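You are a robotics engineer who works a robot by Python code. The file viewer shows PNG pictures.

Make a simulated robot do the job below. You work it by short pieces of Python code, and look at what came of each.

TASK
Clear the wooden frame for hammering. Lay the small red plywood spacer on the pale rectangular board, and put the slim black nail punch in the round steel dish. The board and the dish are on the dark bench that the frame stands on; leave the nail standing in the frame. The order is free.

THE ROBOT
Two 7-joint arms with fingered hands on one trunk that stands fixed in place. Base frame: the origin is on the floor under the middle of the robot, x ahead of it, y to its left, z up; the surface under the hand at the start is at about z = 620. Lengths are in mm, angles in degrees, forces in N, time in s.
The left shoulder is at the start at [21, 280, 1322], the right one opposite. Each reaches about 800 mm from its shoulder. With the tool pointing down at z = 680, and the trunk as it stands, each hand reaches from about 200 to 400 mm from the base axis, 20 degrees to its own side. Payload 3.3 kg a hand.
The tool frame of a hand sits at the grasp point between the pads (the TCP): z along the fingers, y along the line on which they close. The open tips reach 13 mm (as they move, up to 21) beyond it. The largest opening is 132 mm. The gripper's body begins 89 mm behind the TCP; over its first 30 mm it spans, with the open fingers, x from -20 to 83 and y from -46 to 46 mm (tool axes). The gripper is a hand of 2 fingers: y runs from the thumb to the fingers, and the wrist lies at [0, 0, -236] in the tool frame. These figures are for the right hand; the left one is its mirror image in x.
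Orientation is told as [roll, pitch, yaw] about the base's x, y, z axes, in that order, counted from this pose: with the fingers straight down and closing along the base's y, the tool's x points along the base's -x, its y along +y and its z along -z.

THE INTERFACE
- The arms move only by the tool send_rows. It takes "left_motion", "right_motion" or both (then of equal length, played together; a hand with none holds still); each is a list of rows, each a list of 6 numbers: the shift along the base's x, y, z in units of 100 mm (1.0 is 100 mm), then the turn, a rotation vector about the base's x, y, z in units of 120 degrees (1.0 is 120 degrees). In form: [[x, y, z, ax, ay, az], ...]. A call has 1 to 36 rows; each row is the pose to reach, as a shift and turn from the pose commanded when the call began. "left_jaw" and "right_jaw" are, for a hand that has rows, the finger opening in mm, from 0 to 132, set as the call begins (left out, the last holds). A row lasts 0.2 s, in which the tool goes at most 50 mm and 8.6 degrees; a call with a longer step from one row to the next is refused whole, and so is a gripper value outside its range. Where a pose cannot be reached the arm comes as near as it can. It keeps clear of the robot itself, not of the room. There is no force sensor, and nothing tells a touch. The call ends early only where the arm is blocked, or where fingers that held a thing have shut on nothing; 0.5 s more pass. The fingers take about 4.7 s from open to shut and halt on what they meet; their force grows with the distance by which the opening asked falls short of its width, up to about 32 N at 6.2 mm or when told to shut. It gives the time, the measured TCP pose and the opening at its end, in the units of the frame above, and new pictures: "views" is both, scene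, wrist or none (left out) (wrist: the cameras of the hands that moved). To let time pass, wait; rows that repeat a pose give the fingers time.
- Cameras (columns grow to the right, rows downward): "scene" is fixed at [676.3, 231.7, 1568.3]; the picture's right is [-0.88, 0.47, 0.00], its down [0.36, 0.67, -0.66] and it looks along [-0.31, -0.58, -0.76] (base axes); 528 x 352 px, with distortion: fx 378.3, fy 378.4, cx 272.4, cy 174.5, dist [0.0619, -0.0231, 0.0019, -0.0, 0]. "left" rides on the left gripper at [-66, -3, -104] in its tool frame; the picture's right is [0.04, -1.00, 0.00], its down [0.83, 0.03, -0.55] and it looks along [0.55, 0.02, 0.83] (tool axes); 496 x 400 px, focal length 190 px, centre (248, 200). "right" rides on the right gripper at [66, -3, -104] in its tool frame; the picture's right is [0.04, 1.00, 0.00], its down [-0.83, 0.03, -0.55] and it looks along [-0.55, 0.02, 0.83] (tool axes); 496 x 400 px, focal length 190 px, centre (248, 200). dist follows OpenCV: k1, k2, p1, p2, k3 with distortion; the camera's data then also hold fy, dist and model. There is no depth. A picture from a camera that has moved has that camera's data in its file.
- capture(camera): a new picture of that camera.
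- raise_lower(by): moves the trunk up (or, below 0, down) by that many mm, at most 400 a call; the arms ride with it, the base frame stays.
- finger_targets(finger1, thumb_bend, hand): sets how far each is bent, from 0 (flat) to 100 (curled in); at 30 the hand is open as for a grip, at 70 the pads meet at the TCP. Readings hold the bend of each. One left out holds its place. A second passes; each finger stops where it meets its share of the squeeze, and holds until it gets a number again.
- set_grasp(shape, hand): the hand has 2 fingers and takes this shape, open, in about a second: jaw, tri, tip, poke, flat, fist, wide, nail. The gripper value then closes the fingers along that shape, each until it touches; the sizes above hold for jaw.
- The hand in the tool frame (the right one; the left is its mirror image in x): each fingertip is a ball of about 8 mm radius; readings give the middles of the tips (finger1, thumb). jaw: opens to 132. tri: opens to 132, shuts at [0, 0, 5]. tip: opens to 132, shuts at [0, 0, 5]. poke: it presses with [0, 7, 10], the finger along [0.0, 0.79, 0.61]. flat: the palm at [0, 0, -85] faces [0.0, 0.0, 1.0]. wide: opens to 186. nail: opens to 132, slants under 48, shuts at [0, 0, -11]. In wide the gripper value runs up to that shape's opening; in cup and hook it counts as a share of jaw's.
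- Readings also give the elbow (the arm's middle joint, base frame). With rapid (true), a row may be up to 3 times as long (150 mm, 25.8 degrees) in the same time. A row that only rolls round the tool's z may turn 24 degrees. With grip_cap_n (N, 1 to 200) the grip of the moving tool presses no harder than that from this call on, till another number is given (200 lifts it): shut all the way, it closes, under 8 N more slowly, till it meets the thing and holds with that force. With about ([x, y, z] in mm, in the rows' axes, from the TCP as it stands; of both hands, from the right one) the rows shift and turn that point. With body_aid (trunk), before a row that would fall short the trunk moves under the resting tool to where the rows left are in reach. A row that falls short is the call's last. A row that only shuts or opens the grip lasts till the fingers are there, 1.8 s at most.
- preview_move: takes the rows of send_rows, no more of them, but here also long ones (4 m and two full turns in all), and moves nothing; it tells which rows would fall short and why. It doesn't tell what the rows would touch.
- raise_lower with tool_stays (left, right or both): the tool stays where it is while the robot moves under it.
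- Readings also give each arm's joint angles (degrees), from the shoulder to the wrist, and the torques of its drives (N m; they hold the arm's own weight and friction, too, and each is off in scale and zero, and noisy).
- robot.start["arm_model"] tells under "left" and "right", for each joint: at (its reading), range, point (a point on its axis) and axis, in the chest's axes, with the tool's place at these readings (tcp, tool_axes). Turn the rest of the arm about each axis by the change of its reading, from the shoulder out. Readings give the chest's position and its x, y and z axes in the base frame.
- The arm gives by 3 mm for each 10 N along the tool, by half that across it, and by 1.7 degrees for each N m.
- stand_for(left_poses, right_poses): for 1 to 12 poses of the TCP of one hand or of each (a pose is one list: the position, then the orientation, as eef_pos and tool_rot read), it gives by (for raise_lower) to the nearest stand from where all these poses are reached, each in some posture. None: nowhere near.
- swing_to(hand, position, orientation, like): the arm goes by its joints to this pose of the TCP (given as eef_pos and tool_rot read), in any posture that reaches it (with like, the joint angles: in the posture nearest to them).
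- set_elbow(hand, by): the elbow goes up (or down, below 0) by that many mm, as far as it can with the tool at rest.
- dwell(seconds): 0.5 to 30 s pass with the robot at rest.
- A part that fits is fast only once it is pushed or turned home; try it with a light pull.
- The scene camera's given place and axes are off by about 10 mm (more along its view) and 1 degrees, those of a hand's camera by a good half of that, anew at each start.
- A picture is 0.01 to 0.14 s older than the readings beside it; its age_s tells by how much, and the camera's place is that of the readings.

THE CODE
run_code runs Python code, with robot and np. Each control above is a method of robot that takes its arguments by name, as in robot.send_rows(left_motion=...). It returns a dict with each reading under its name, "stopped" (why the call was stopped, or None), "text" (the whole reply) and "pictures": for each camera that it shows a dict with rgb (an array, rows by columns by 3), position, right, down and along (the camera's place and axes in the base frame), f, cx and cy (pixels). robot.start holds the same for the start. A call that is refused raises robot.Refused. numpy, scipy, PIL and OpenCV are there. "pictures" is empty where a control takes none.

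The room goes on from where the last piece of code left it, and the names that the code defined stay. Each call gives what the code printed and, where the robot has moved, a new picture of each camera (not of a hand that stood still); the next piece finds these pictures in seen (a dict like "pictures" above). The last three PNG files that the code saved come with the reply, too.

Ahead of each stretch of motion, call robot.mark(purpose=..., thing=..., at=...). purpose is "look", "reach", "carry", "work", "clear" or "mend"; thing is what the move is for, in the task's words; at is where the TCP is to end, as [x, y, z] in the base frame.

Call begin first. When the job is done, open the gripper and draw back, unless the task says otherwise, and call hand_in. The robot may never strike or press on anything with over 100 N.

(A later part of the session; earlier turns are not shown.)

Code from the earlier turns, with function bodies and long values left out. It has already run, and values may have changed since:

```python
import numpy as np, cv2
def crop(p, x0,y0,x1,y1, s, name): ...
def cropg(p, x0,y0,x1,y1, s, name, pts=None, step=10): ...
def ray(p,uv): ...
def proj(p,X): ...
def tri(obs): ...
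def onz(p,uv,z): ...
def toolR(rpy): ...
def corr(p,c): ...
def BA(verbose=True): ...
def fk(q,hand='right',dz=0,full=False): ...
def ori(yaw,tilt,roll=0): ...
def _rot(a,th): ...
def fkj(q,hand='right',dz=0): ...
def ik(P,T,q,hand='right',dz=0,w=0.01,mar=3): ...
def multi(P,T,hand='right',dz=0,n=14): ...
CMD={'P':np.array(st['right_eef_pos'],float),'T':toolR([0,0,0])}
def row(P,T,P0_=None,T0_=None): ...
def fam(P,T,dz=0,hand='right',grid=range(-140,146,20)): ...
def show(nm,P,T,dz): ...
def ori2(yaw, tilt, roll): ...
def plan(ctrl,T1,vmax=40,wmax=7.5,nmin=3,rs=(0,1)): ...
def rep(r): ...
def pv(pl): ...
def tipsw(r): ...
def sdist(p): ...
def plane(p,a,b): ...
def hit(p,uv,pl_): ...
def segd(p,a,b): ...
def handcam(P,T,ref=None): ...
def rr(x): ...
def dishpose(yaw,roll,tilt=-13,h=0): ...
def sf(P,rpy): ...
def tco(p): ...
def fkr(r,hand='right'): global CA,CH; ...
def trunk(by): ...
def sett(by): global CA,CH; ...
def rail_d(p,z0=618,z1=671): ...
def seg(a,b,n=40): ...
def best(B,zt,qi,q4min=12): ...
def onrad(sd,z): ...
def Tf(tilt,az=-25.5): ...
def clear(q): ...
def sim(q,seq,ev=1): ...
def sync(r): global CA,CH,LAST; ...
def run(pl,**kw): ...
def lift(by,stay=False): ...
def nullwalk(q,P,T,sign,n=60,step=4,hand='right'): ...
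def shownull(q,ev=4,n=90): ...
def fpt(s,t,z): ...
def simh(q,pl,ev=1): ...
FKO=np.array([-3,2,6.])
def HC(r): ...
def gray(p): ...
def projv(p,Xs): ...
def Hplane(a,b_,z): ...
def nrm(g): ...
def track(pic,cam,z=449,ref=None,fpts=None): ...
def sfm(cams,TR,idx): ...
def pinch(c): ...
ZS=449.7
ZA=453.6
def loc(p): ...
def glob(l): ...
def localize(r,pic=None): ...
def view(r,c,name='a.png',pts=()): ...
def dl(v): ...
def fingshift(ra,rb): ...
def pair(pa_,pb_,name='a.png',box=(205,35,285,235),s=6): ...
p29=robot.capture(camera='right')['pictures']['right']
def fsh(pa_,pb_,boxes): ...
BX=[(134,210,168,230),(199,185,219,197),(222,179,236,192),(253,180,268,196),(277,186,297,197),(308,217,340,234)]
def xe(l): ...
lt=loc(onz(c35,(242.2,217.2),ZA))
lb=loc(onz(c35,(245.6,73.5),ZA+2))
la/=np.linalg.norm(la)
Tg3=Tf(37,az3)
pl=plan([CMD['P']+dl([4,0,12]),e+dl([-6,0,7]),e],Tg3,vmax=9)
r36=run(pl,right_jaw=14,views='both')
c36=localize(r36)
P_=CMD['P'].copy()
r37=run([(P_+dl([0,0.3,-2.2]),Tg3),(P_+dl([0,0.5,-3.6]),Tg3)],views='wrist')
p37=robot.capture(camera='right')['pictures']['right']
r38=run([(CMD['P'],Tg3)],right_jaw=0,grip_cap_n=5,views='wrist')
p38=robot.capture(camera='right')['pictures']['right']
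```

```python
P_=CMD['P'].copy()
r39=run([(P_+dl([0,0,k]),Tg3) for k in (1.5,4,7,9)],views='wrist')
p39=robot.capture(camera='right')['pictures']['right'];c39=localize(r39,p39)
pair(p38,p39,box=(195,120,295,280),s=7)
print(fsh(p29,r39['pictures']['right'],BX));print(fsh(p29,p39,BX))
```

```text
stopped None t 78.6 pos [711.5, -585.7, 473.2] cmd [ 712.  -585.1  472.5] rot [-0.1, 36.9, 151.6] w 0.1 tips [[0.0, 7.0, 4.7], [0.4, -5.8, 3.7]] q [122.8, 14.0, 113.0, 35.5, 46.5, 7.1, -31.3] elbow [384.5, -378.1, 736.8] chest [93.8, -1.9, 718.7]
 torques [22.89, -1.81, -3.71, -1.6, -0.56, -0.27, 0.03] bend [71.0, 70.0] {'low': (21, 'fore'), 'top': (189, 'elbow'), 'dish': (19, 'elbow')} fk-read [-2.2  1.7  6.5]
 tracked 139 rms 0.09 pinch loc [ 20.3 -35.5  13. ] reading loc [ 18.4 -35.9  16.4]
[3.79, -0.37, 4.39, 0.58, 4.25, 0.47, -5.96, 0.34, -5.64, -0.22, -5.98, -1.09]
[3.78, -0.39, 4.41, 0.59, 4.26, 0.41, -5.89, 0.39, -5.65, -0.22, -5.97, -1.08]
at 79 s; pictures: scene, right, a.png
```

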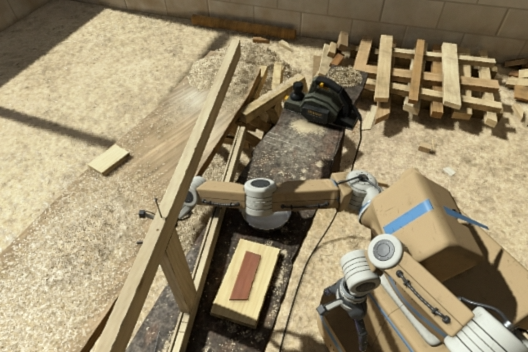

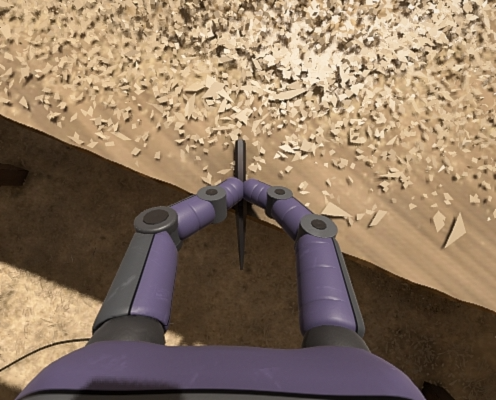

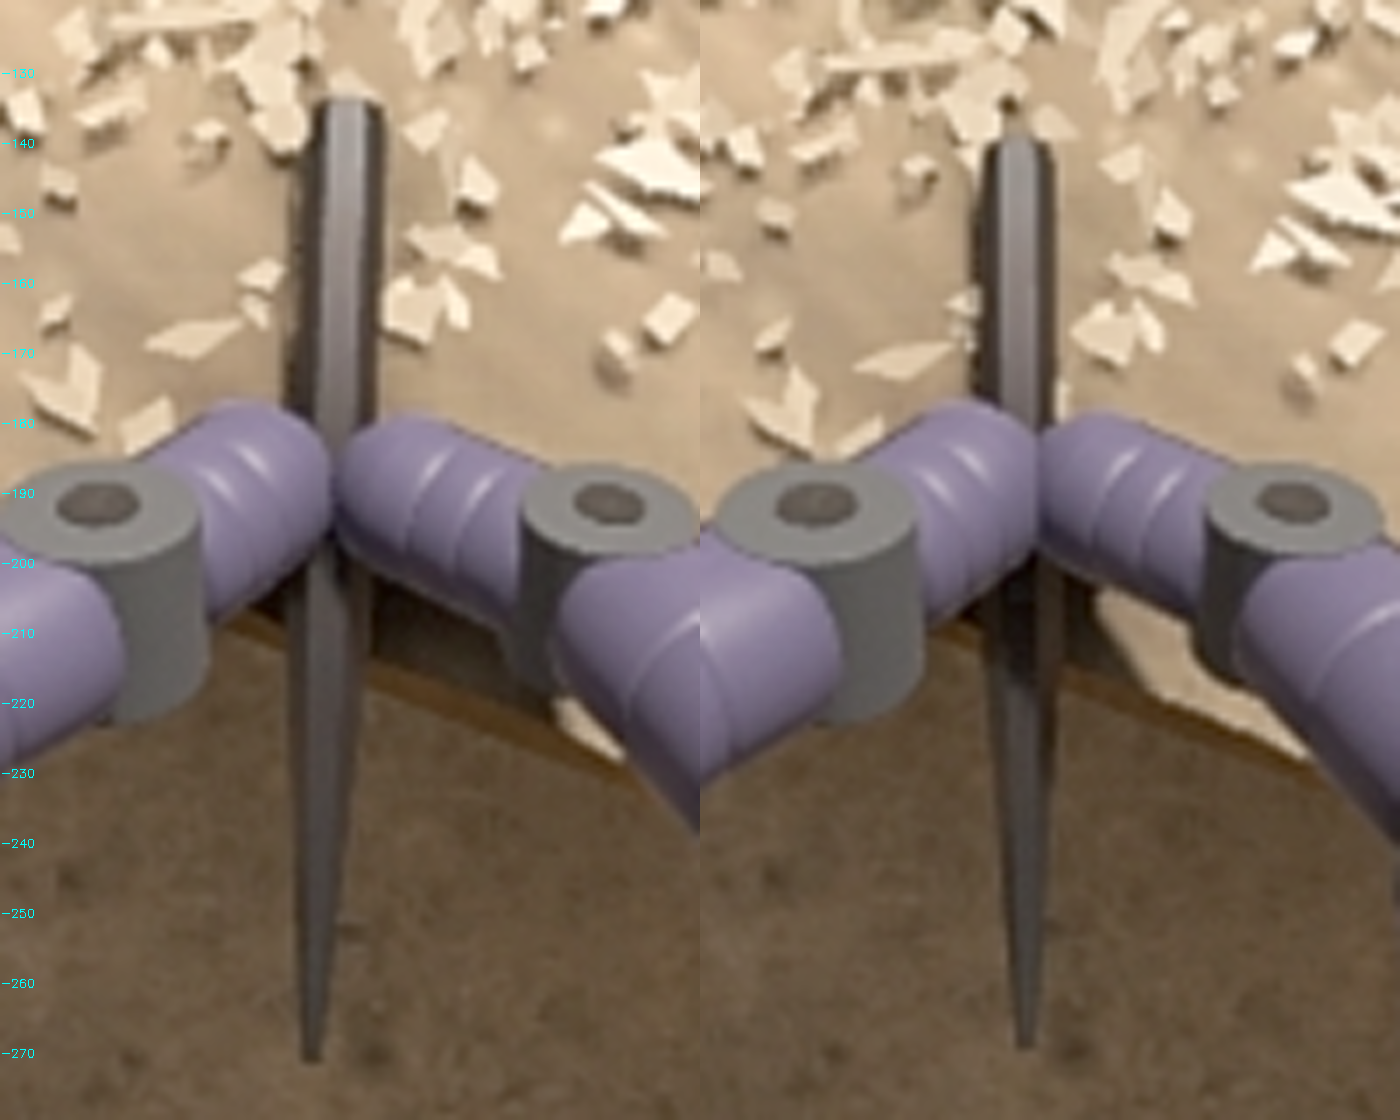

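```python
lt=loc(onz(c39,(241.2,269.3),ZA));lb=loc(onz(c39,(240,138.7),ZA+2));print(lt,lb)
la=(lb-lt)*[1,1,0];la/=np.linalg.norm(la);az4=-26.1+np.degrees(np.arctan2(la[1],la[0]));print(az4)
Tg4=Tf(31,az4)
tgt=lt+23*la+[0,0.4,-1.0]
def mkpl():
    e=CMD['P']+dl(tgt-loc(pinch(c39)))+5*CMD['T'][:,2]-5*Tg4[:,2]
    return plan([CMD['P']+dl([-20,0,2]),e+dl([0,0,10]),e],Tg4,vmax=8)
pl=mkpl()
q=simh(np.array(LAST['right_joint angles']),[(p+FKO,t) for p,t in pl],2)
r40=run(pl,right_jaw=15,views='wrist')
if r40['stopped'] and 'row 1' in r40['stopped'] and 'held' in r40['stopped']:
    c39=localize(r40);r40=run(mkpl(),right_jaw=15,views='wrist')
c40=localize(r40);print(tgt)
view(r40,c40,pts=[glob(lt),glob(lb)])
```

```text
[-39.5 -34.2   0. ] [ 60.9 -33.4   2. ]
-25.665254683161105
[ 705. -581.  479.] [123  13 112  38  48   6 -32] 0.0 {'low': (23, 'fore'), 'top': (188, 'elbow'), 'dish': (22, 'elbow')}
[ 692. -574.  478.] [124  10 111  44  50   4 -34] 0.0 {'low': (26, 'wrist'), 'top': (184, 'elbow'), 'dish': (29, 'elbow')}
[ 682. -568.  473.] [125   9 110  47  52   3 -36] 0.0 {'low': (23, 'wrist'), 'top': (183, 'elbow'), 'dish': (32, 'elbow')}
[ 677. -566.  467.] [125  10 110  46  53   4 -36] 0.0 {'low': (23, 'wrist'), 'top': (184, 'elbow'), 'dish': (30, 'elbow')}
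[ 677. -566.  465.] [124  11 111  44  54   5 -36] 0.0 {'low': (24, 'wrist'), 'top': (184, 'elbow'), 'dish': (28, 'elbow')}
stopped None t 80.7 pos [679.4, -566.9, 459.7] cmd [ 680.1 -567.5  458.8] rot [0.0, 31.0, 154.4] w 15.3 tips [[0.3, 15.2, 4.3], [0.0, -16.6, 5.6]] q [124.1, 10.4, 109.7, 45.0, 54.1, 3.7, -35.9] elbow [386.0, -357.9, 744.6] chest [93.8, -1.9, 718.8]
 torques [22.17, -1.3, -4.31, -1.6, -0.52, -0.14, 0.04] bend [66.0, 66.0] {'low': (23, 'wrist'), 'top': (185, 'elbow'), 'dish': (28, 'elbow')} fk-read [-2.5  2.1  5.4]
 tracked 48 rms 0.09 pinch loc [-17.4 -33.4  -0.9] reading loc [-18.7 -31.7   1.9]
[-16.5 -33.6  -1. ]
at 81 s; pictures: scene, right, a.png
```

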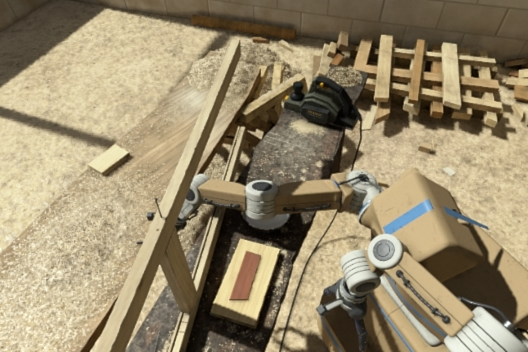

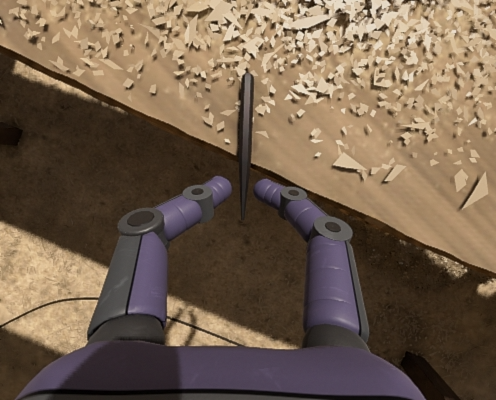

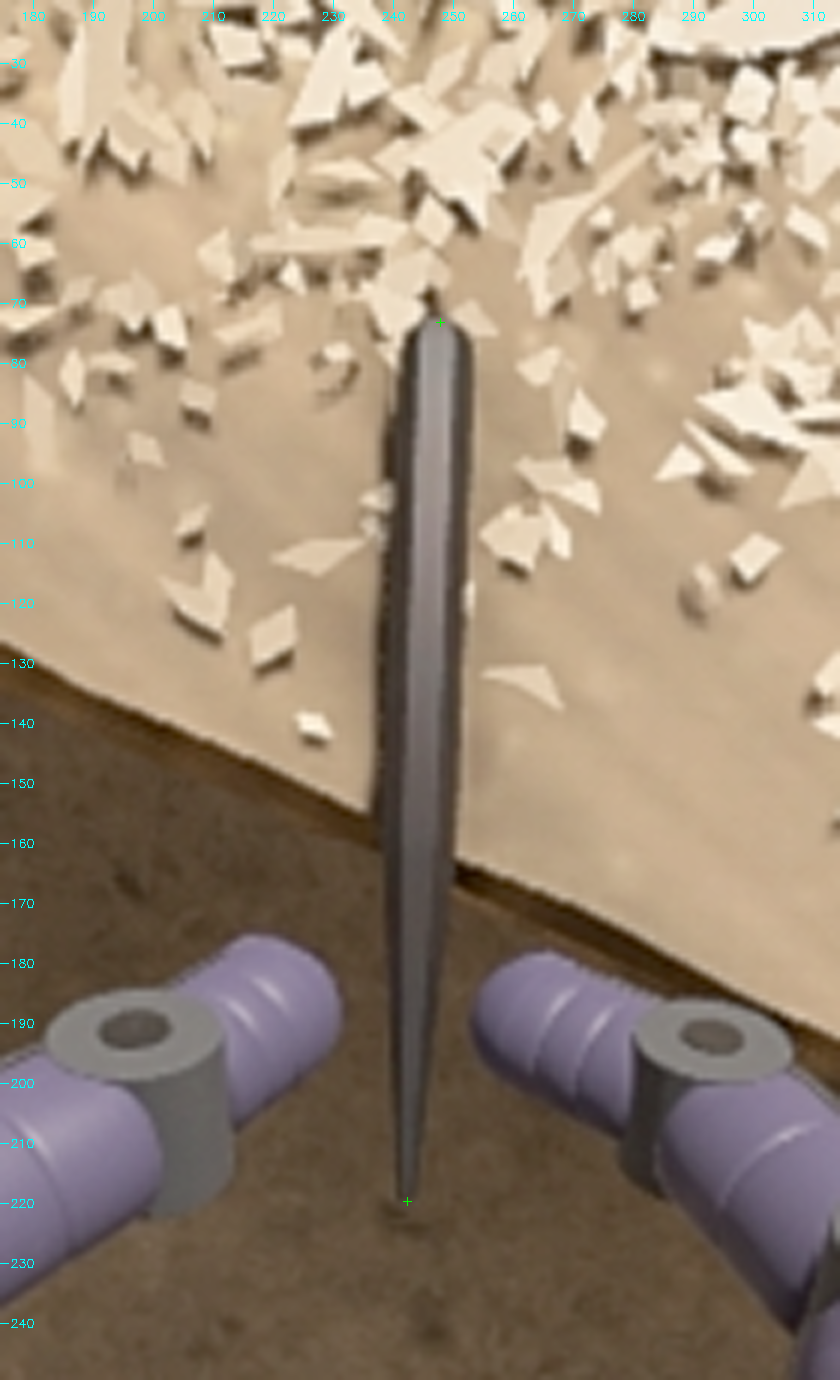

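```python
for l,psi in [(-90,-6),(-120,-9),(-143,-11)]:
    a_=np.array([np.cos(np.radians(psi)),np.sin(np.radians(psi)),0]);pa=dl(a_)
    B=glob(np.array([xe(l),l,7])+9*a_)
    q,cl,ti,er=best(B+FKO,-11,[115,20,100,25,50,0,-20],q4min=33);print(l,q,round(cl-4,1),round(ti,1),clear(q))
l0=loc(pinch(c40));P_=CMD['P'].copy();T_=CMD['T'].copy()
def slidepose(l,psi,oh,tilt):
    a_=np.array([np.cos(np.radians(psi)),np.sin(np.radians(psi)),0]);T=Tf(tilt,-26.1+psi)
    return P_+dl(np.array([xe(l),l,l0[2]])-(oh-22.1)*a_-l0+[0,0.5,0])+5*T_[:,2]-5*T[:,2],T
n=16;u=np.arange(1,n+1)/n;sfr=0.45*u+0.55*(3*u**2-2*u**3)
pl=[slidepose(-33.9-(125-33.9)*k,0.4-9.4*k,42.7,31-2*k) for k in sfr]
print(slidepose(-33.9,0.4,42.7,31)[0]-P_)
q=simh(np.array(LAST['right_joint angles']),[(p+FKO,t) for p,t in pl],3);pv(pl)
```

```text
-90 [122.3  21.2 116.   33.   49.2  11.6 -33.5] 42.7 32.2 {'low': (14, 'fore'), 'top': (190, 'elbow'), 'dish': (14, 'elbow')}
-120 [122.6  23.8 114.   33.   51.7  11.7 -32.1] 46.5 30.6 {'low': (18, 'fore'), 'top': (188, 'elbow'), 'dish': (15, 'elbow')}
-143 [122.9  25.9 112.5  33.   53.7  11.6 -31.4] 49.3 29.4 {'low': (20, 'fore'), 'top': (186, 'elbow'), 'dish': (17, 'elbow')}
[-0.  -0.1  0. ]
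[ 675. -568.  465.] [124  11 110  45  54   4 -36] 0.0 {'low': (24, 'wrist'), 'top': (185, 'elbow'), 'dish': (28, 'elbow')}
[ 664. -578.  465.] [125  11 109  47  55   3 -36] 0.0 {'low': (23, 'wrist'), 'top': (183, 'elbow'), 'dish': (30, 'elbow')}
[ 647. -592.  465.] [125  11 108  51  55   2 -37] 0.0 {'low': (20, 'wrist'), 'top': (180, 'elbow'), 'dish': (33, 'elbow')}
[ 630. -607.  465.] [125  12 107  54  56   1 -38] 0.0 {'low': (18, 'wrist'), 'top': (178, 'elbow'), 'dish': (35, 'elbow')}
[ 616. -620.  465.] [126  12 106  56  56   1 -39] 0.0 {'low': (17, 'wrist'), 'top': (176, 'elbow'), 'dish': (37, 'elbow')}
[ 607. -629.  465.] [126  13 106  57  57   1 -39] 0.0 {'low': (17, 'wrist'), 'top': (174, 'elbow'), 'dish': (38, 'elbow')}
every row is in reach
right fingertips at the last pose, as now bent (base frame): [[604.0, -644.0, 455.0], [622.0, -619.0, 455.0]]
at 81 s; pictures: scene
```

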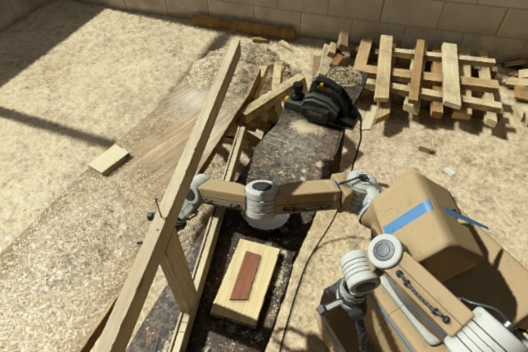

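```python
r41=run([(CMD['P'],Tg4)],right_jaw=1,grip_cap_n=3.5,views='wrist')
p41=r41['pictures']['right'];sh=fsh(p29,p41,BX);print(sh)
assert r41['stopped'] is None and sh[0]-sh[-2]<5
r42=run(pl,views='both');p42=robot.capture(camera='right')['pictures']['right']
pair(p41,p42,box=(205,60,285,235),s=7);print(fsh(p29,p42,BX))
c42=localize(r42,p42)
```

```text
stopped None t 81.9 pos [679.3, -566.9, 459.7] cmd [ 680.1 -567.5  458.8] rot [0.0, 31.0, 154.4] w 0.2 tips [[0.1, 10.2, 5.5], [0.3, -8.0, 5.3]] q [124.1, 10.4, 109.7, 45.0, 54.1, 3.7, -35.9] elbow [386.0, -357.9, 744.6] chest [93.8, -1.9, 718.8]
 torques [22.4, -1.64, -4.38, -1.53, -0.45, -0.15, 0.02] bend [69.0, 70.0] {'low': (23, 'wrist'), 'top': (185, 'elbow'), 'dish': (28, 'elbow')} fk-read [-2.4  2.1  5.4]
[4.18, -0.33, 3.21, -0.17, 3.1, 0.18, -0.08, 0.17, -8.94, 8.75, -0.47, -0.06]
stopped None t 86.2 pos [609.8, -629.2, 460.4] cmd [ 610.4 -630.8  458.9] rot [-0.2, 28.9, 145.0] w 0.3 tips [[0.1, 10.8, 5.8], [0.4, -7.1, 5.2]] q [126.7, 13.1, 107.1, 57.7, 55.9, 1.3, -40.3] elbow [380.9, -373.5, 759.5] chest [93.7, -2.0, 718.7]
 torques [20.53, -2.16, -5.38, -1.35, -0.37, -0.19, 0.03] bend [68.0, 70.0] {'low': (15, 'wrist'), 'top': (173, 'elbow'), 'dish': (41, 'elbow')} fk-read [-2.8  0.9  5. ]
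[4.39, -0.41, 3.6, -0.13, 3.1, -0.11, 0.24, 0.13, -9.04, 8.63, -0.5, -0.09]
 tracked 12 rms 0.18 pinch loc [ -52.7 -120.3   -1.1] reading loc [ -53.9 -121.3    2.1]
at 86 s; pictures: scene, right, a.png
```

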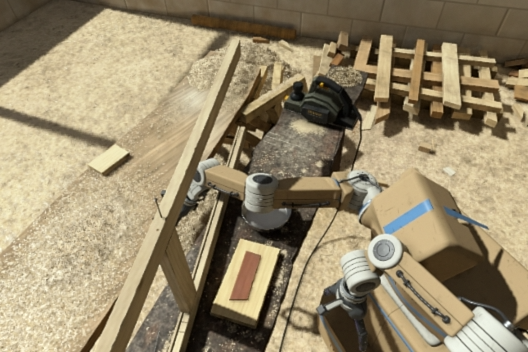

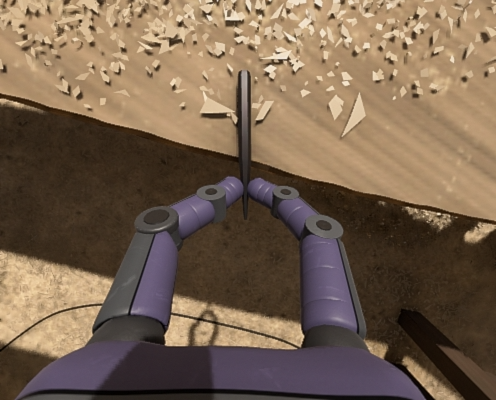

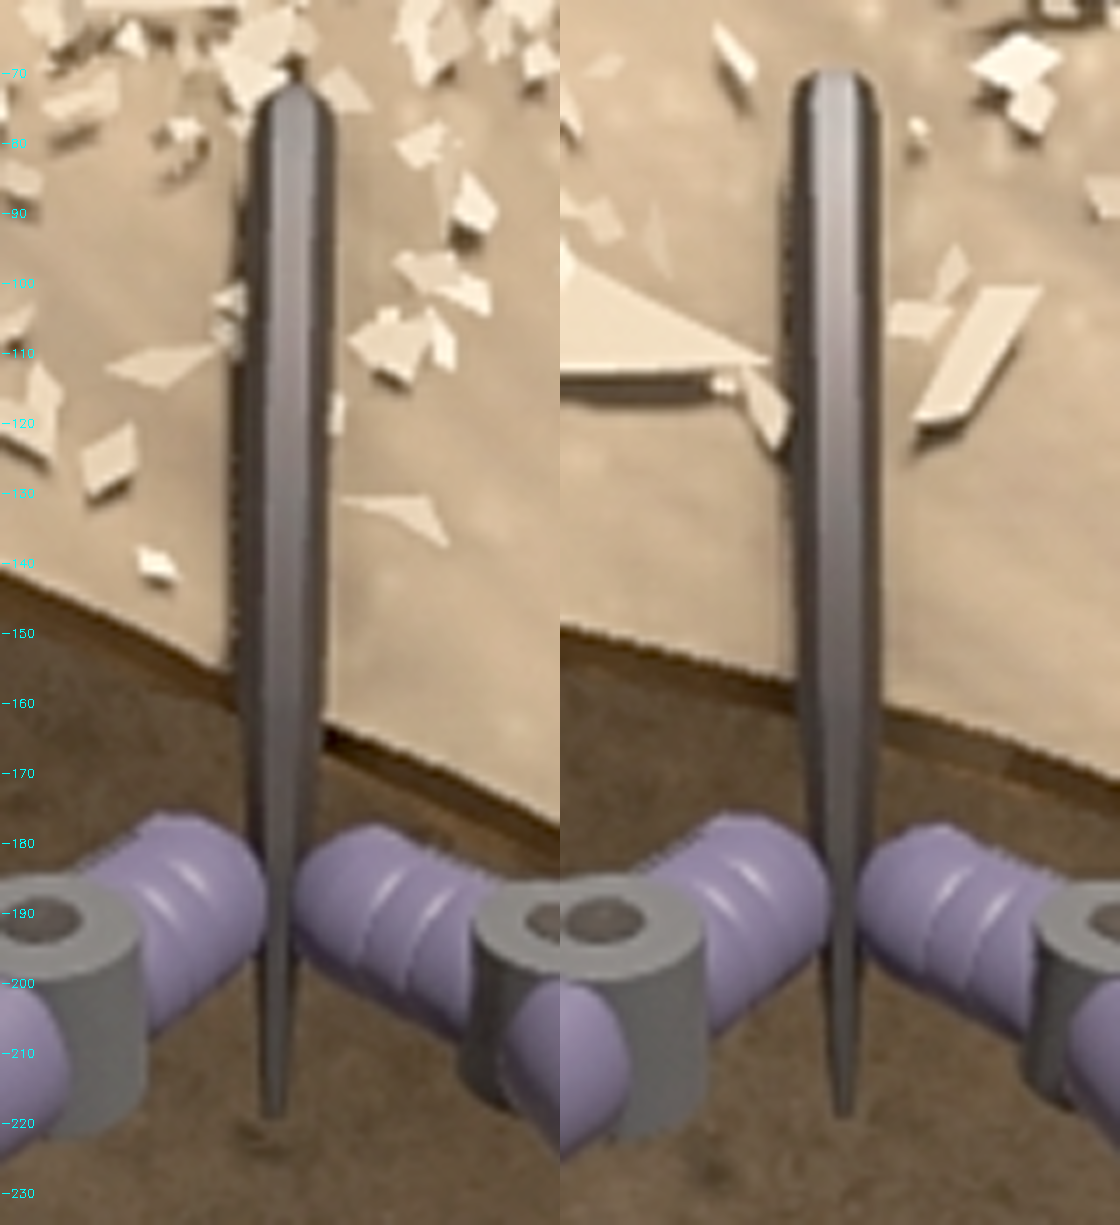

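```python
r43=run([(CMD['P'],CMD['T'])],right_jaw=18,views='wrist')
p43=robot.capture(camera='right')['pictures']['right']
pair(p42,p43,box=(205,60,285,235),s=7)
c43=localize(r43,p43)
```

```text
stopped None t 87.3 pos [609.8, -629.2, 460.3] cmd [ 610.4 -630.8  458.9] rot [-0.2, 28.9, 145.0] w 17.9 tips [[-0.2, 18.3, 4.4], [0.5, -17.3, 5.3]] q [126.7, 13.1, 107.1, 57.7, 55.9, 1.3, -40.3] elbow [380.9, -373.5, 759.5] chest [93.7, -2.0, 718.7]
 torques [20.85, -2.02, -5.41, -1.34, -0.37, -0.23, 0.03] bend [64.0, 65.0] {'low': (15, 'wrist'), 'top': (173, 'elbow'), 'dish': (41, 'elbow')} fk-read [-2.8  0.9  5.1]
 tracked 12 rms 0.16 pinch loc [ -52.8 -120.3   -1.3] reading loc [ -54.1 -119.9    2.5]
at 87 s; pictures: scene, right, a.png
```

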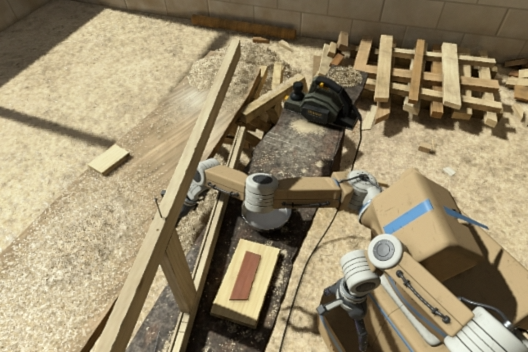

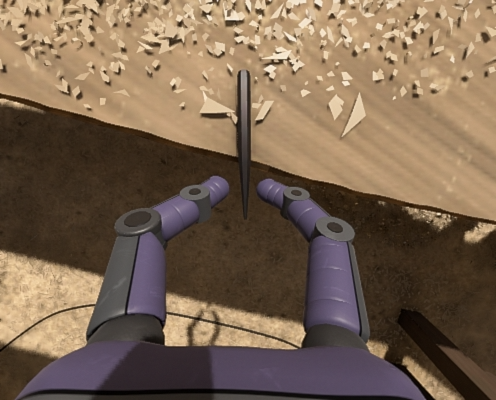

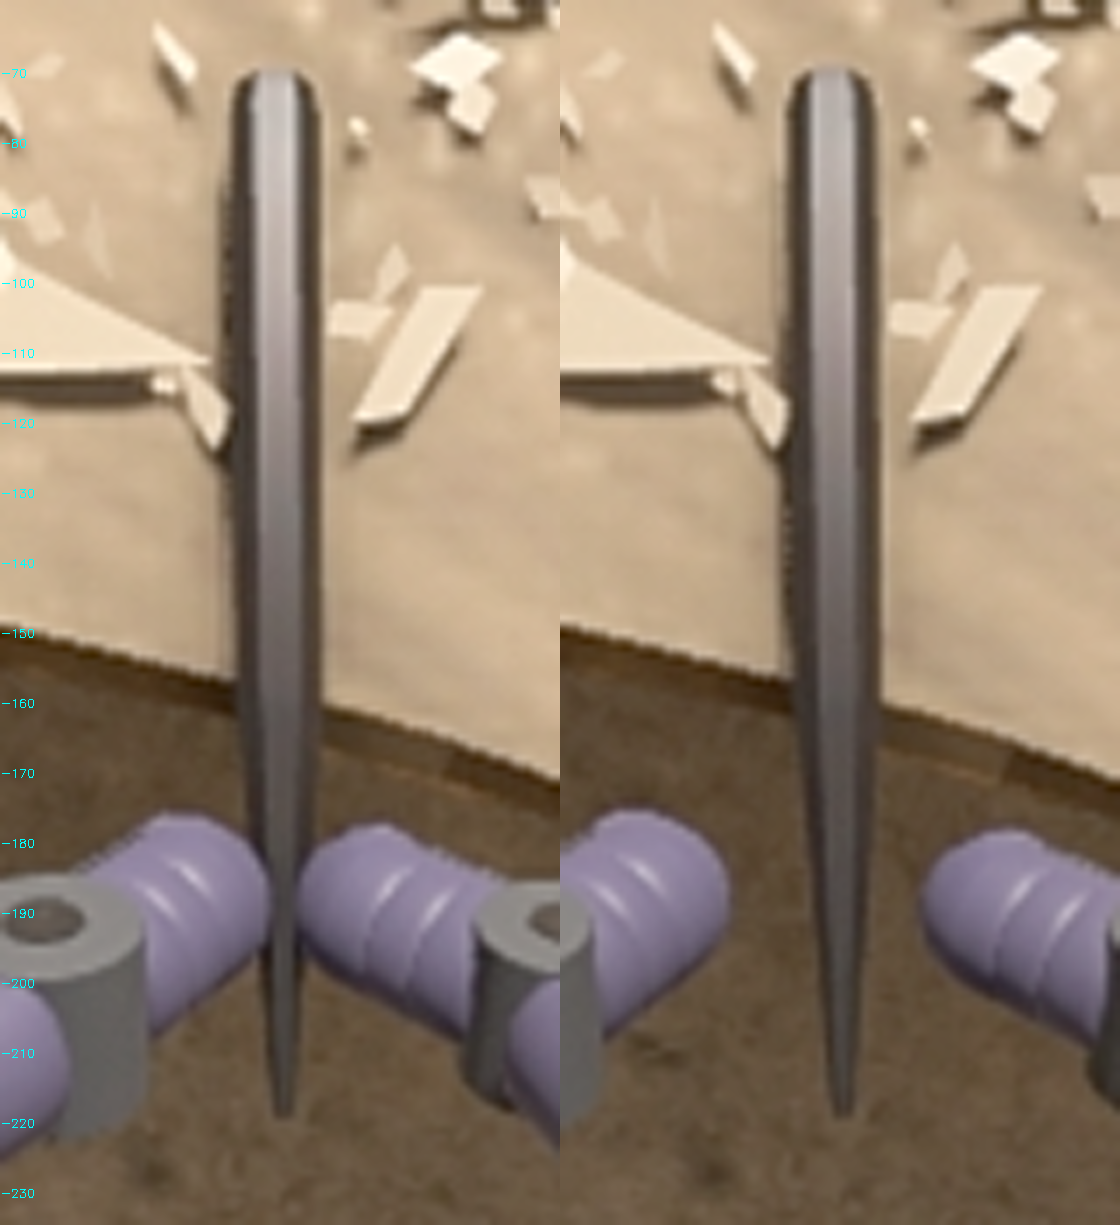

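```python
lt=loc(onz(c43,(244.9,219.3),ZA));lb=loc(onz(c43,(243.1,69.1),ZA+2));print(lt,lb,np.linalg.norm(lb-lt),'edge',loc(onz(c43,(244,158.5),ZS)))
la=(lb-lt)*[1,1,0];la/=np.linalg.norm(la);az5=-26.1+np.degrees(np.arctan2(la[1],la[0]));print(az5)
# new tracking reference
h21=c43;g21=gray(p43)
mask=np.zeros_like(g21);cv2.fillPoly(mask,[np.array([[30,12],[470,12],[470,150],[258,150],[258,55],[228,55],[228,130],[30,85]])],255)
FP=cv2.goodFeaturesToTrack(g21,200,0.03,9,mask=mask).reshape(-1,2);FXS=np.array([onz(c43,uv,451.4) for uv in FP])
Tn=Tf(30.5,az5)
def tcp_cam(c,T): return pinch(c)+[0,0,2.2]-5*T[:,2]
dcm=CMD['P']-tcp_cam(c43,CMD['T']);print('cmd-minus-seen',dcm)
Gn=glob(lt+53*la+[0,0,6.5])+11*Tn[:,2]+dcm
pl=plan([CMD['P']+[0,0,22],Gn+[0,0,36]],Tn,vmax=14)
q=simh(np.array(LAST['right_joint angles']),[(p+FKO,t) for p,t in pl+[(Gn,Tn)]],1);pv(pl+[(Gn,Tn)])
r44=run(pl)
assert r44['stopped'] is None
r44=robot.set_grasp(shape='nail',hand='right');sync(r44)
```

```text
[ -74.7 -119.3    0. ] [  25.7 -130.     2. ] 100.91216920908866 edge [ -31.6 -123.7   -3.9]
-32.21108700759754
cmd-minus-seen [-0.1 -0.2 -0. ]
[ 608. -629.  471.] [127  13 107  57  56   2 -40] 0.0 {'low': (19, 'wrist'), 'top': (170, 'elbow'), 'dish': (43, 'upper')}
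[ 612. -632.  479.] [128  14 107  55  57   3 -40] 0.0 {'low': (25, 'wrist'), 'top': (167, 'elbow'), 'dish': (45, 'upper')}
[ 620. -637.  486.] [128  17 108  50  57   5 -39] 0.0 {'low': (35, 'wrist'), 'top': (165, 'elbow'), 'dish': (46, 'upper')}
[ 631. -645.  491.] [128  21 110  41  56  10 -38] 0.0 {'low': (46, 'wrist'), 'top': (165, 'elbow'), 'dish': (43, 'elbow')}
[ 640. -651.  493.] [128  26 115  32  55  15 -37] 0.0 {'low': (47, 'fore'), 'top': (169, 'elbow'), 'dish': (36, 'elbow')}
[ 640. -651.  457.] [123  26 116  32  52  12 -37] 0.0 {'low': (17, 'fore'), 'top': (187, 'elbow'), 'dish': (16, 'elbow')}
every row is in reach
right fingertips at the last pose, as now bent (base frame): [[635.0, -669.0, 447.0], [655.0, -638.0, 447.0]]
stopped None t 89.3 pos [642.8, -652.9, 487.3] cmd [ 642.7 -652.8  486.6] rot [-0.2, 30.8, 147.7] w 18.0 tips [[-0.3, 17.3, 5.3], [0.2, -16.8, 5.3]] q [127.2, 25.6, 112.4, 31.8, 55.9, 13.0, -34.9] elbow [358.1, -431.4, 753.0] chest [93.7, -2.2, 718.7]
 torques [21.01, -2.98, -3.06, -1.78, -0.37, -0.27, -0.01] bend [64.0, 65.0] {'low': (47, 'fore'), 'top': (169, 'wrist'), 'dish': (35, 'elbow')} fk-read [-2.6  1.5  5.9]
stopped None t 90.2 pos [643.7, -653.6, 487.1] cmd [ 642.7 -652.8  486.6] rot [-0.3, 30.8, 147.7] w 125.2 tips [[0.0, 73.2, 6.8], [-0.6, -73.1, 5.1]] q [127.2, 25.4, 112.2, 32.1, 55.9, 12.8, -35.0] elbow [357.5, -428.5, 753.6] chest [93.7, -2.2, 718.7]
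 torques [20.61, -2.72, -2.98, -1.95, -0.45, -0.18, 0.03] bend [31.0, 32.0] {'low': (47, 'fore'), 'top': (169, 'wrist'), 'dish': (35, 'elbow')} fk-read [-3.5  2.4  6. ]
at 90 s; pictures: scene, right
```

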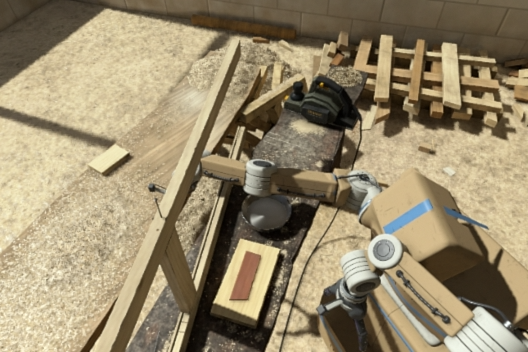

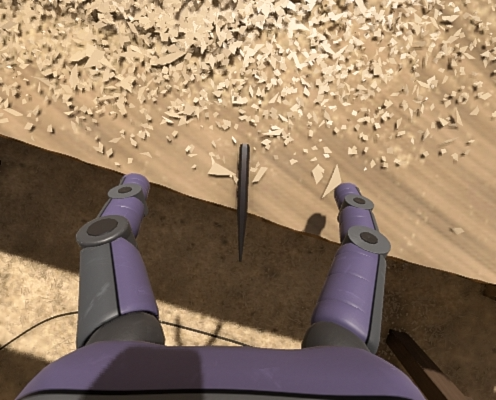

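```python
P_=CMD['P'].copy()
r45=run([(P_-[0,0,10*(i+1)/20],Tn) for i in range(20)],right_jaw=19,views='wrist')
p45=robot.capture(camera='right')['pictures']['right'];c45=localize(r45,p45)
g=np.clip((p45['rgb']/255.)**0.7*255,0,255)
cropg(g,150,120,340,290,7,'a.png',[proj(c45,glob(lt+d*la)) for d in (0,60,100)])
```

```text
stopped None t 97.3 pos [642.1, -653.4, 476.8] cmd [ 642.7 -652.8  476.6] rot [-0.3, 30.8, 147.7] w 20.1 tips [[-0.1, 17.9, -10.5], [0.6, -18.3, -10.6]] q [125.9, 25.2, 112.2, 32.6, 55.2, 11.5, -34.9] elbow [356.1, -429.5, 746.1] chest [93.7, -2.2, 718.7]
 torques [21.38, -2.56, -3.27, -1.86, -0.35, -0.21, 0.0] bend [70.0, 54.0] {'low': (39, 'fore'), 'top': (175, 'elbow'), 'dish': (30, 'elbow')} fk-read [-2.6  1.6  6.1]
 tracked 170 rms 0.09 pinch loc [ -13.1 -126.9   16.4] reading loc [ -21.9 -125.8   32.4]
at 97 s; pictures: scene, right, a.png
```

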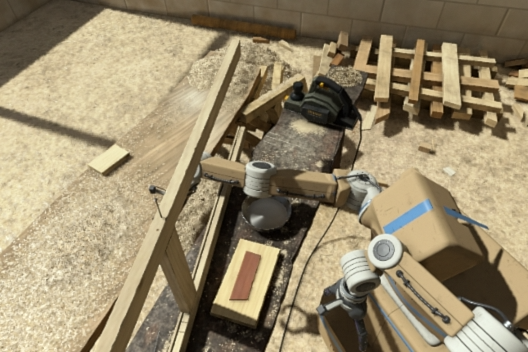

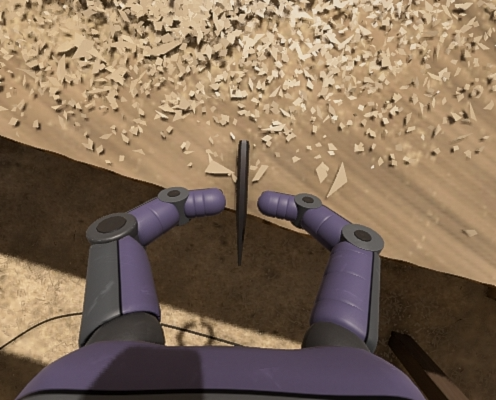

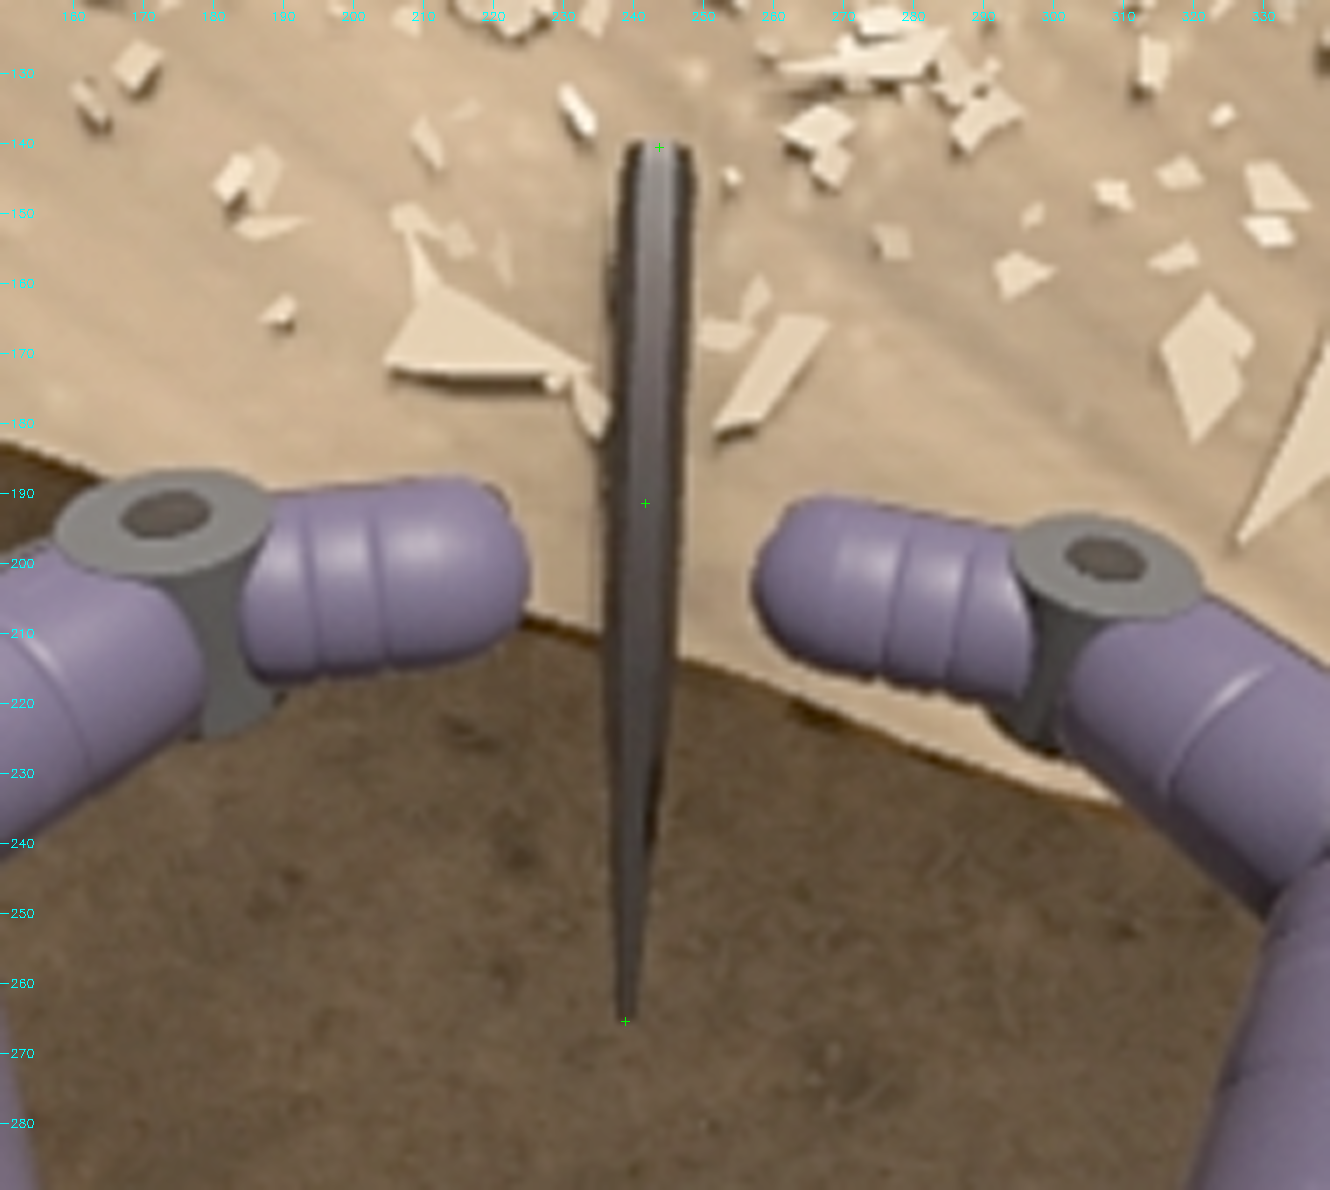

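```python
def balls(c,zt=-10.7):
    p=loc(tcp_cam(c,CMD['T'])+zt*CMD['T'][:,2])-lt;return np.array([p@la,p@[-la[1],la[0],0],p[2]])
bl=balls(c45);print(bl)
ln=np.array([-la[1],la[0],0])
e=CMD['P']+dl((55-bl[0])*la+(-0.6-bl[1])*ln+[0,0,5.5-bl[2]])
P_=CMD['P'].copy()
r46=run([(P_+(e-P_)*k,Tn) for k in (0.15,0.42,0.68,0.86,0.95,1)],views='wrist')
p46=robot.capture(camera='right')['pictures']['right'];c46=localize(r46,p46);print(balls(c46))
g=np.clip((p46['rgb']/255.)**0.7*255,0,255)
cropg(g,150,120,340,290,7,'a.png',[proj(c46,glob(lt+d*la)) for d in (0,60,100)])
```

```text
[54.  -1.  32.2]
stopped None t 98.8 pos [642.9, -652.3, 450.1] cmd [ 643.8 -653.   449.9] rot [-0.3, 30.8, 147.6] w 20.1 tips [[-0.1, 17.9, -10.5], [0.6, -18.3, -10.6]] q [122.3, 25.3, 113.4, 31.9, 53.0, 9.5, -34.4] elbow [358.5, -430.5, 733.3] chest [93.7, -2.2, 718.7]
 torques [20.41, -2.15, -3.29, -1.53, -0.44, -0.26, 0.0] bend [70.0, 54.0] {'low': (17, 'fore'), 'top': (189, 'elbow'), 'dish': (13, 'elbow')} fk-read [-2.1  1.4  6.5]
 tracked 158 rms 0.09 pinch loc [ -12.8 -126.5  -10.3] reading loc [ -21.7 -124.5    5.7]
[54.3 -0.6  5.4]
at 99 s; pictures: scene, right, a.png
```

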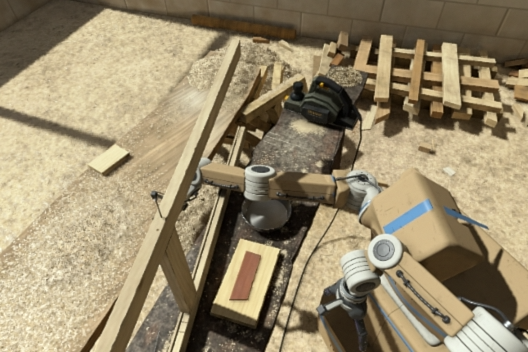

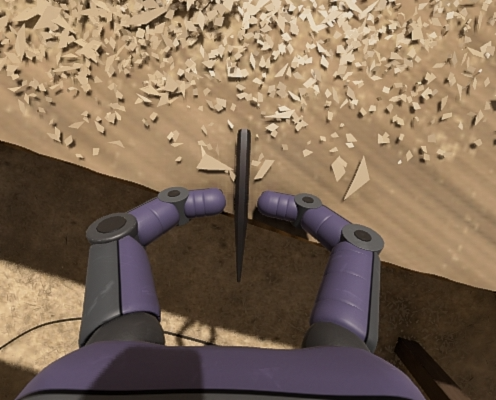

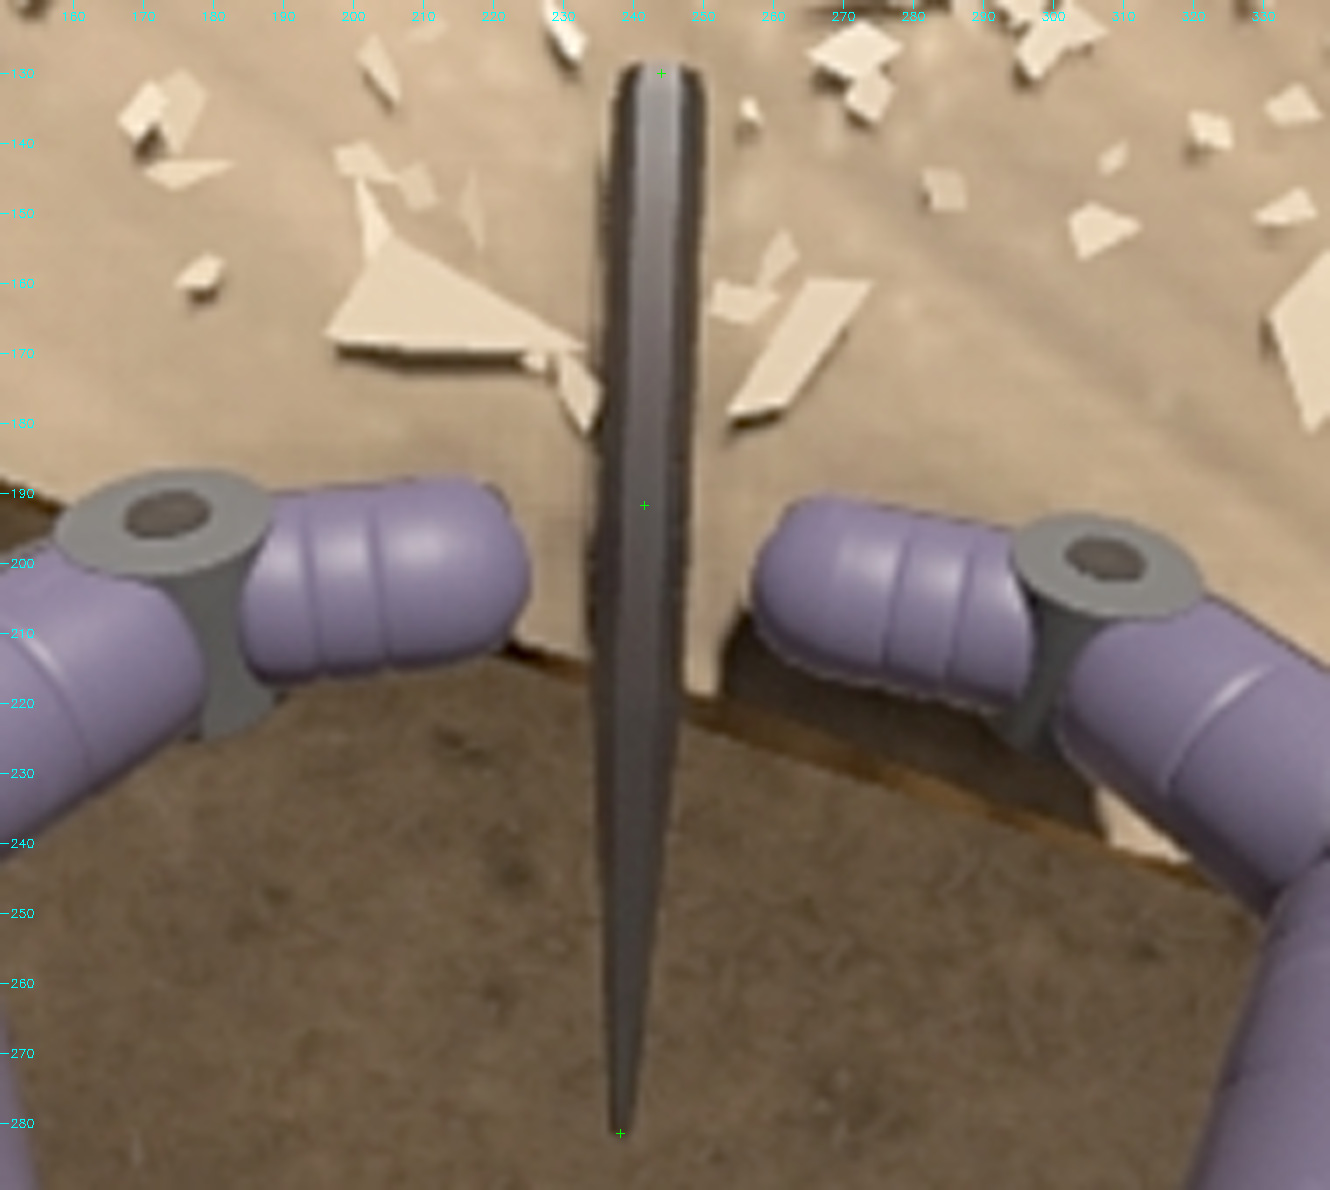

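```python
print(CMD)
print({k:v for k,v in LAST.items() if k not in ('pictures','text')})
p=robot.capture(camera='right')
print(p.keys())
from PIL import Image
pic47=p['pictures']['right']
Image.fromarray(pic47['rgb']).resize((992,800),Image.LANCZOS).save('a.png')
s=robot.capture(camera='scene')
Image.fromarray(s['pictures']['scene']['rgb']).resize((1056,704),Image.LANCZOS).save('b.png')
```

```text
{'P': array([ 643.8, -653. ,  449.9]), 'T': array([[ 0.7, -0.5,  0.4],
       [-0.5, -0.8, -0.3],
       [ 0.5, -0. , -0.9]])}
{'stopped': None, 'time': 98.8, 'left_eef_pos': [346.2, -10.6, 637.2], 'left_tool_rot': [0.0, 0.0, -0.2], 'left_width': 131.9, 'left_shape': 'jaw', 'left_bend': [30.0, 30.0], 'left_fingertips': [[-0.1, 73.4, 4.6], [0.2, -74.9, 5.4]], 'left_joint angles': [169.8, -8.9, -96.3, 91.9, -68.9, 52.6, -71.8], 'left_joint torques': [8.18, 5.67, 3.39, -4.1, -0.05, 0.03, -0.07], 'left_elbow': [275.6, 206.7, 937.3], 'right_eef_pos': [642.9, -652.3, 450.1], 'right_tool_rot': [-0.3, 30.8, 147.6], 'right_width': 20.1, 'right_shape': 'nail', 'right_bend': [70.0, 54.0], 'right_fingertips': [[-0.1, 17.9, -10.5], [0.6, -18.3, -10.6]], 'right_joint angles': [122.3, 25.3, 113.4, 31.9, 53.0, 9.5, -34.4], 'right_joint torques': [20.41, -2.15, -3.29, -1.53, -0.44, -0.26, 0.0], 'right_elbow': [358.5, -430.5, 733.3], "right joints allow a turn about the tool's z of": [240.0, -160.0], 'trunk travel left (down, up)': [-1.0, 760.0], 'chest position': [93.7, -2.2, 718.7], 'chest axes': [[0.9016, 0.001, -0.4326], [0.0, 1.0, 0.0024], [0.4326, -0.0021, 0.9016]]}
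dict_keys(['stopped', 'text', 'taken', 'pictures'])
at 99 s; pictures: a.png, b.png
```

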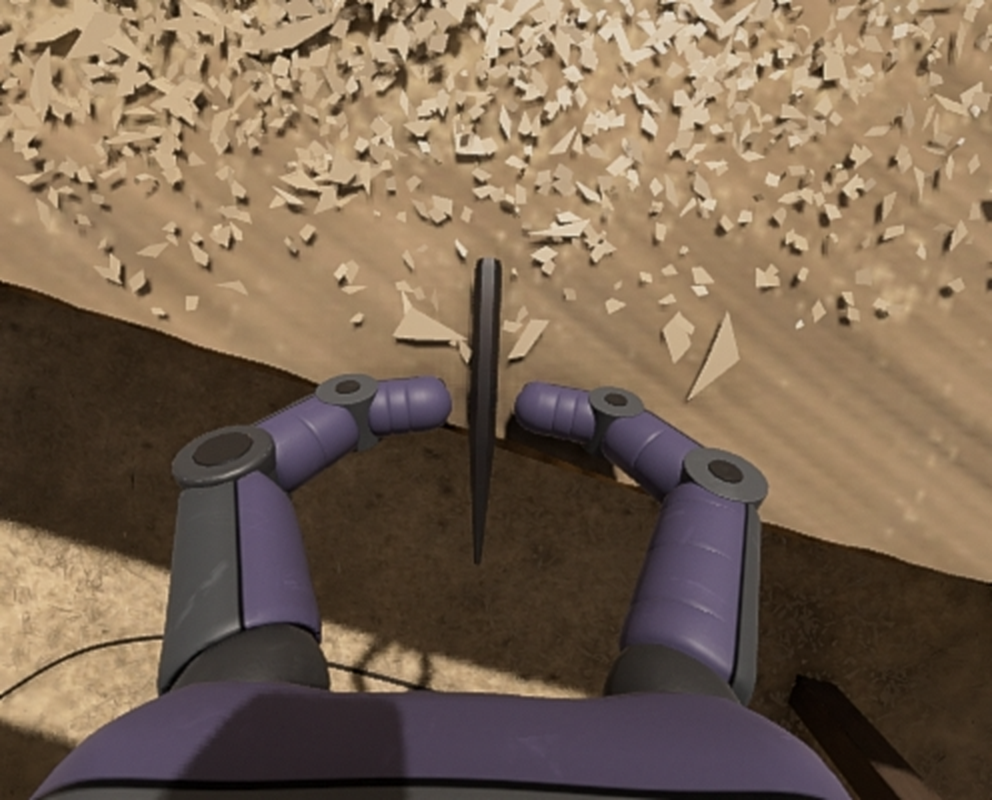

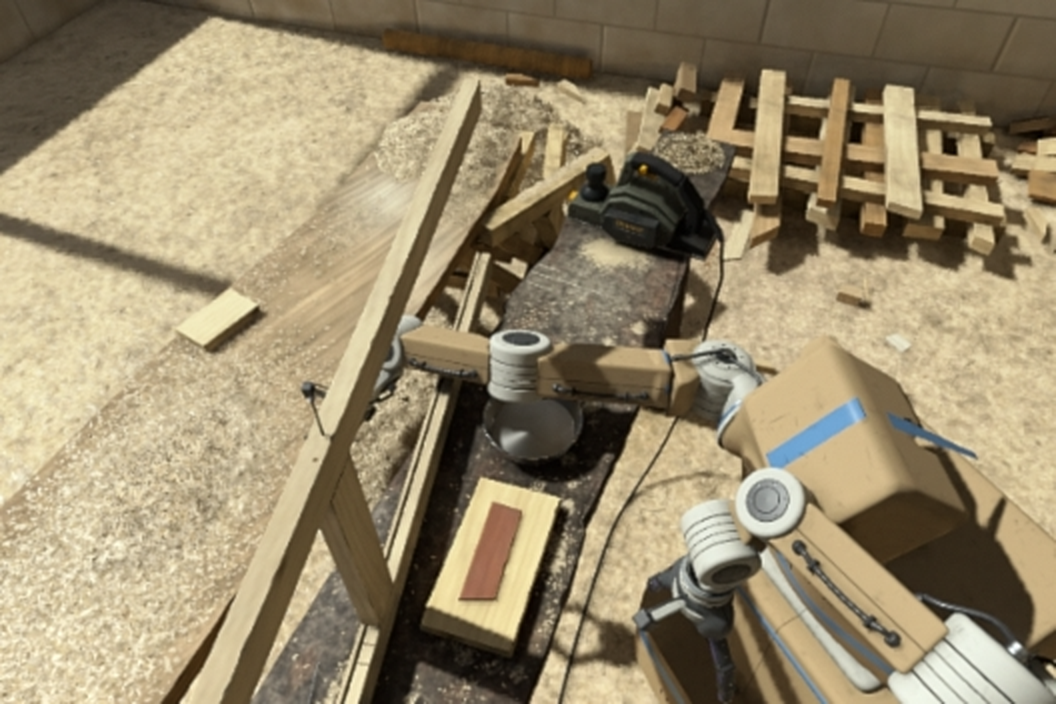

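```python
robot.mark(purpose='mend',thing='black nail punch',at=[643.8,-653.0,448.1])
P0=CMD['P'].copy()
r48=run([(P0+[0,0,-1.0],CMD['T']),(P0+[0,0,-1.8],CMD['T'])],views='wrist')
c48=localize(r48);print(balls(c48))
pair(pic47,r48['pictures']['right'],box=(195,120,295,290),s=5)
```

```text
stopped None t 99.3 pos [643.3, -652.3, 449.8] cmd [ 643.8 -653.   448.1] rot [-0.3, 30.8, 147.7] w 20.2 tips [[-0.1, 17.9, -10.5], [0.6, -18.3, -10.6]] q [122.2, 25.1, 113.3, 32.3, 52.9, 9.1, -34.5] elbow [361.8, -427.7, 731.5] chest [93.7, -2.1, 718.8]
 torques [20.14, -2.08, -3.07, -1.5, -0.27, -0.17, 0.01] bend [70.0, 54.0] {'low': (16, 'fore'), 'top': (189, 'elbow'), 'dish': (13, 'elbow')} fk-read [-2.4  1.7  6. ]
 tracked 157 rms 0.09 pinch loc [ -12.9 -125.8  -11.1] reading loc [ -21.3 -124.3    5.4]
[54.1  0.1  4.6]
at 99 s; pictures: scene, a.png
```

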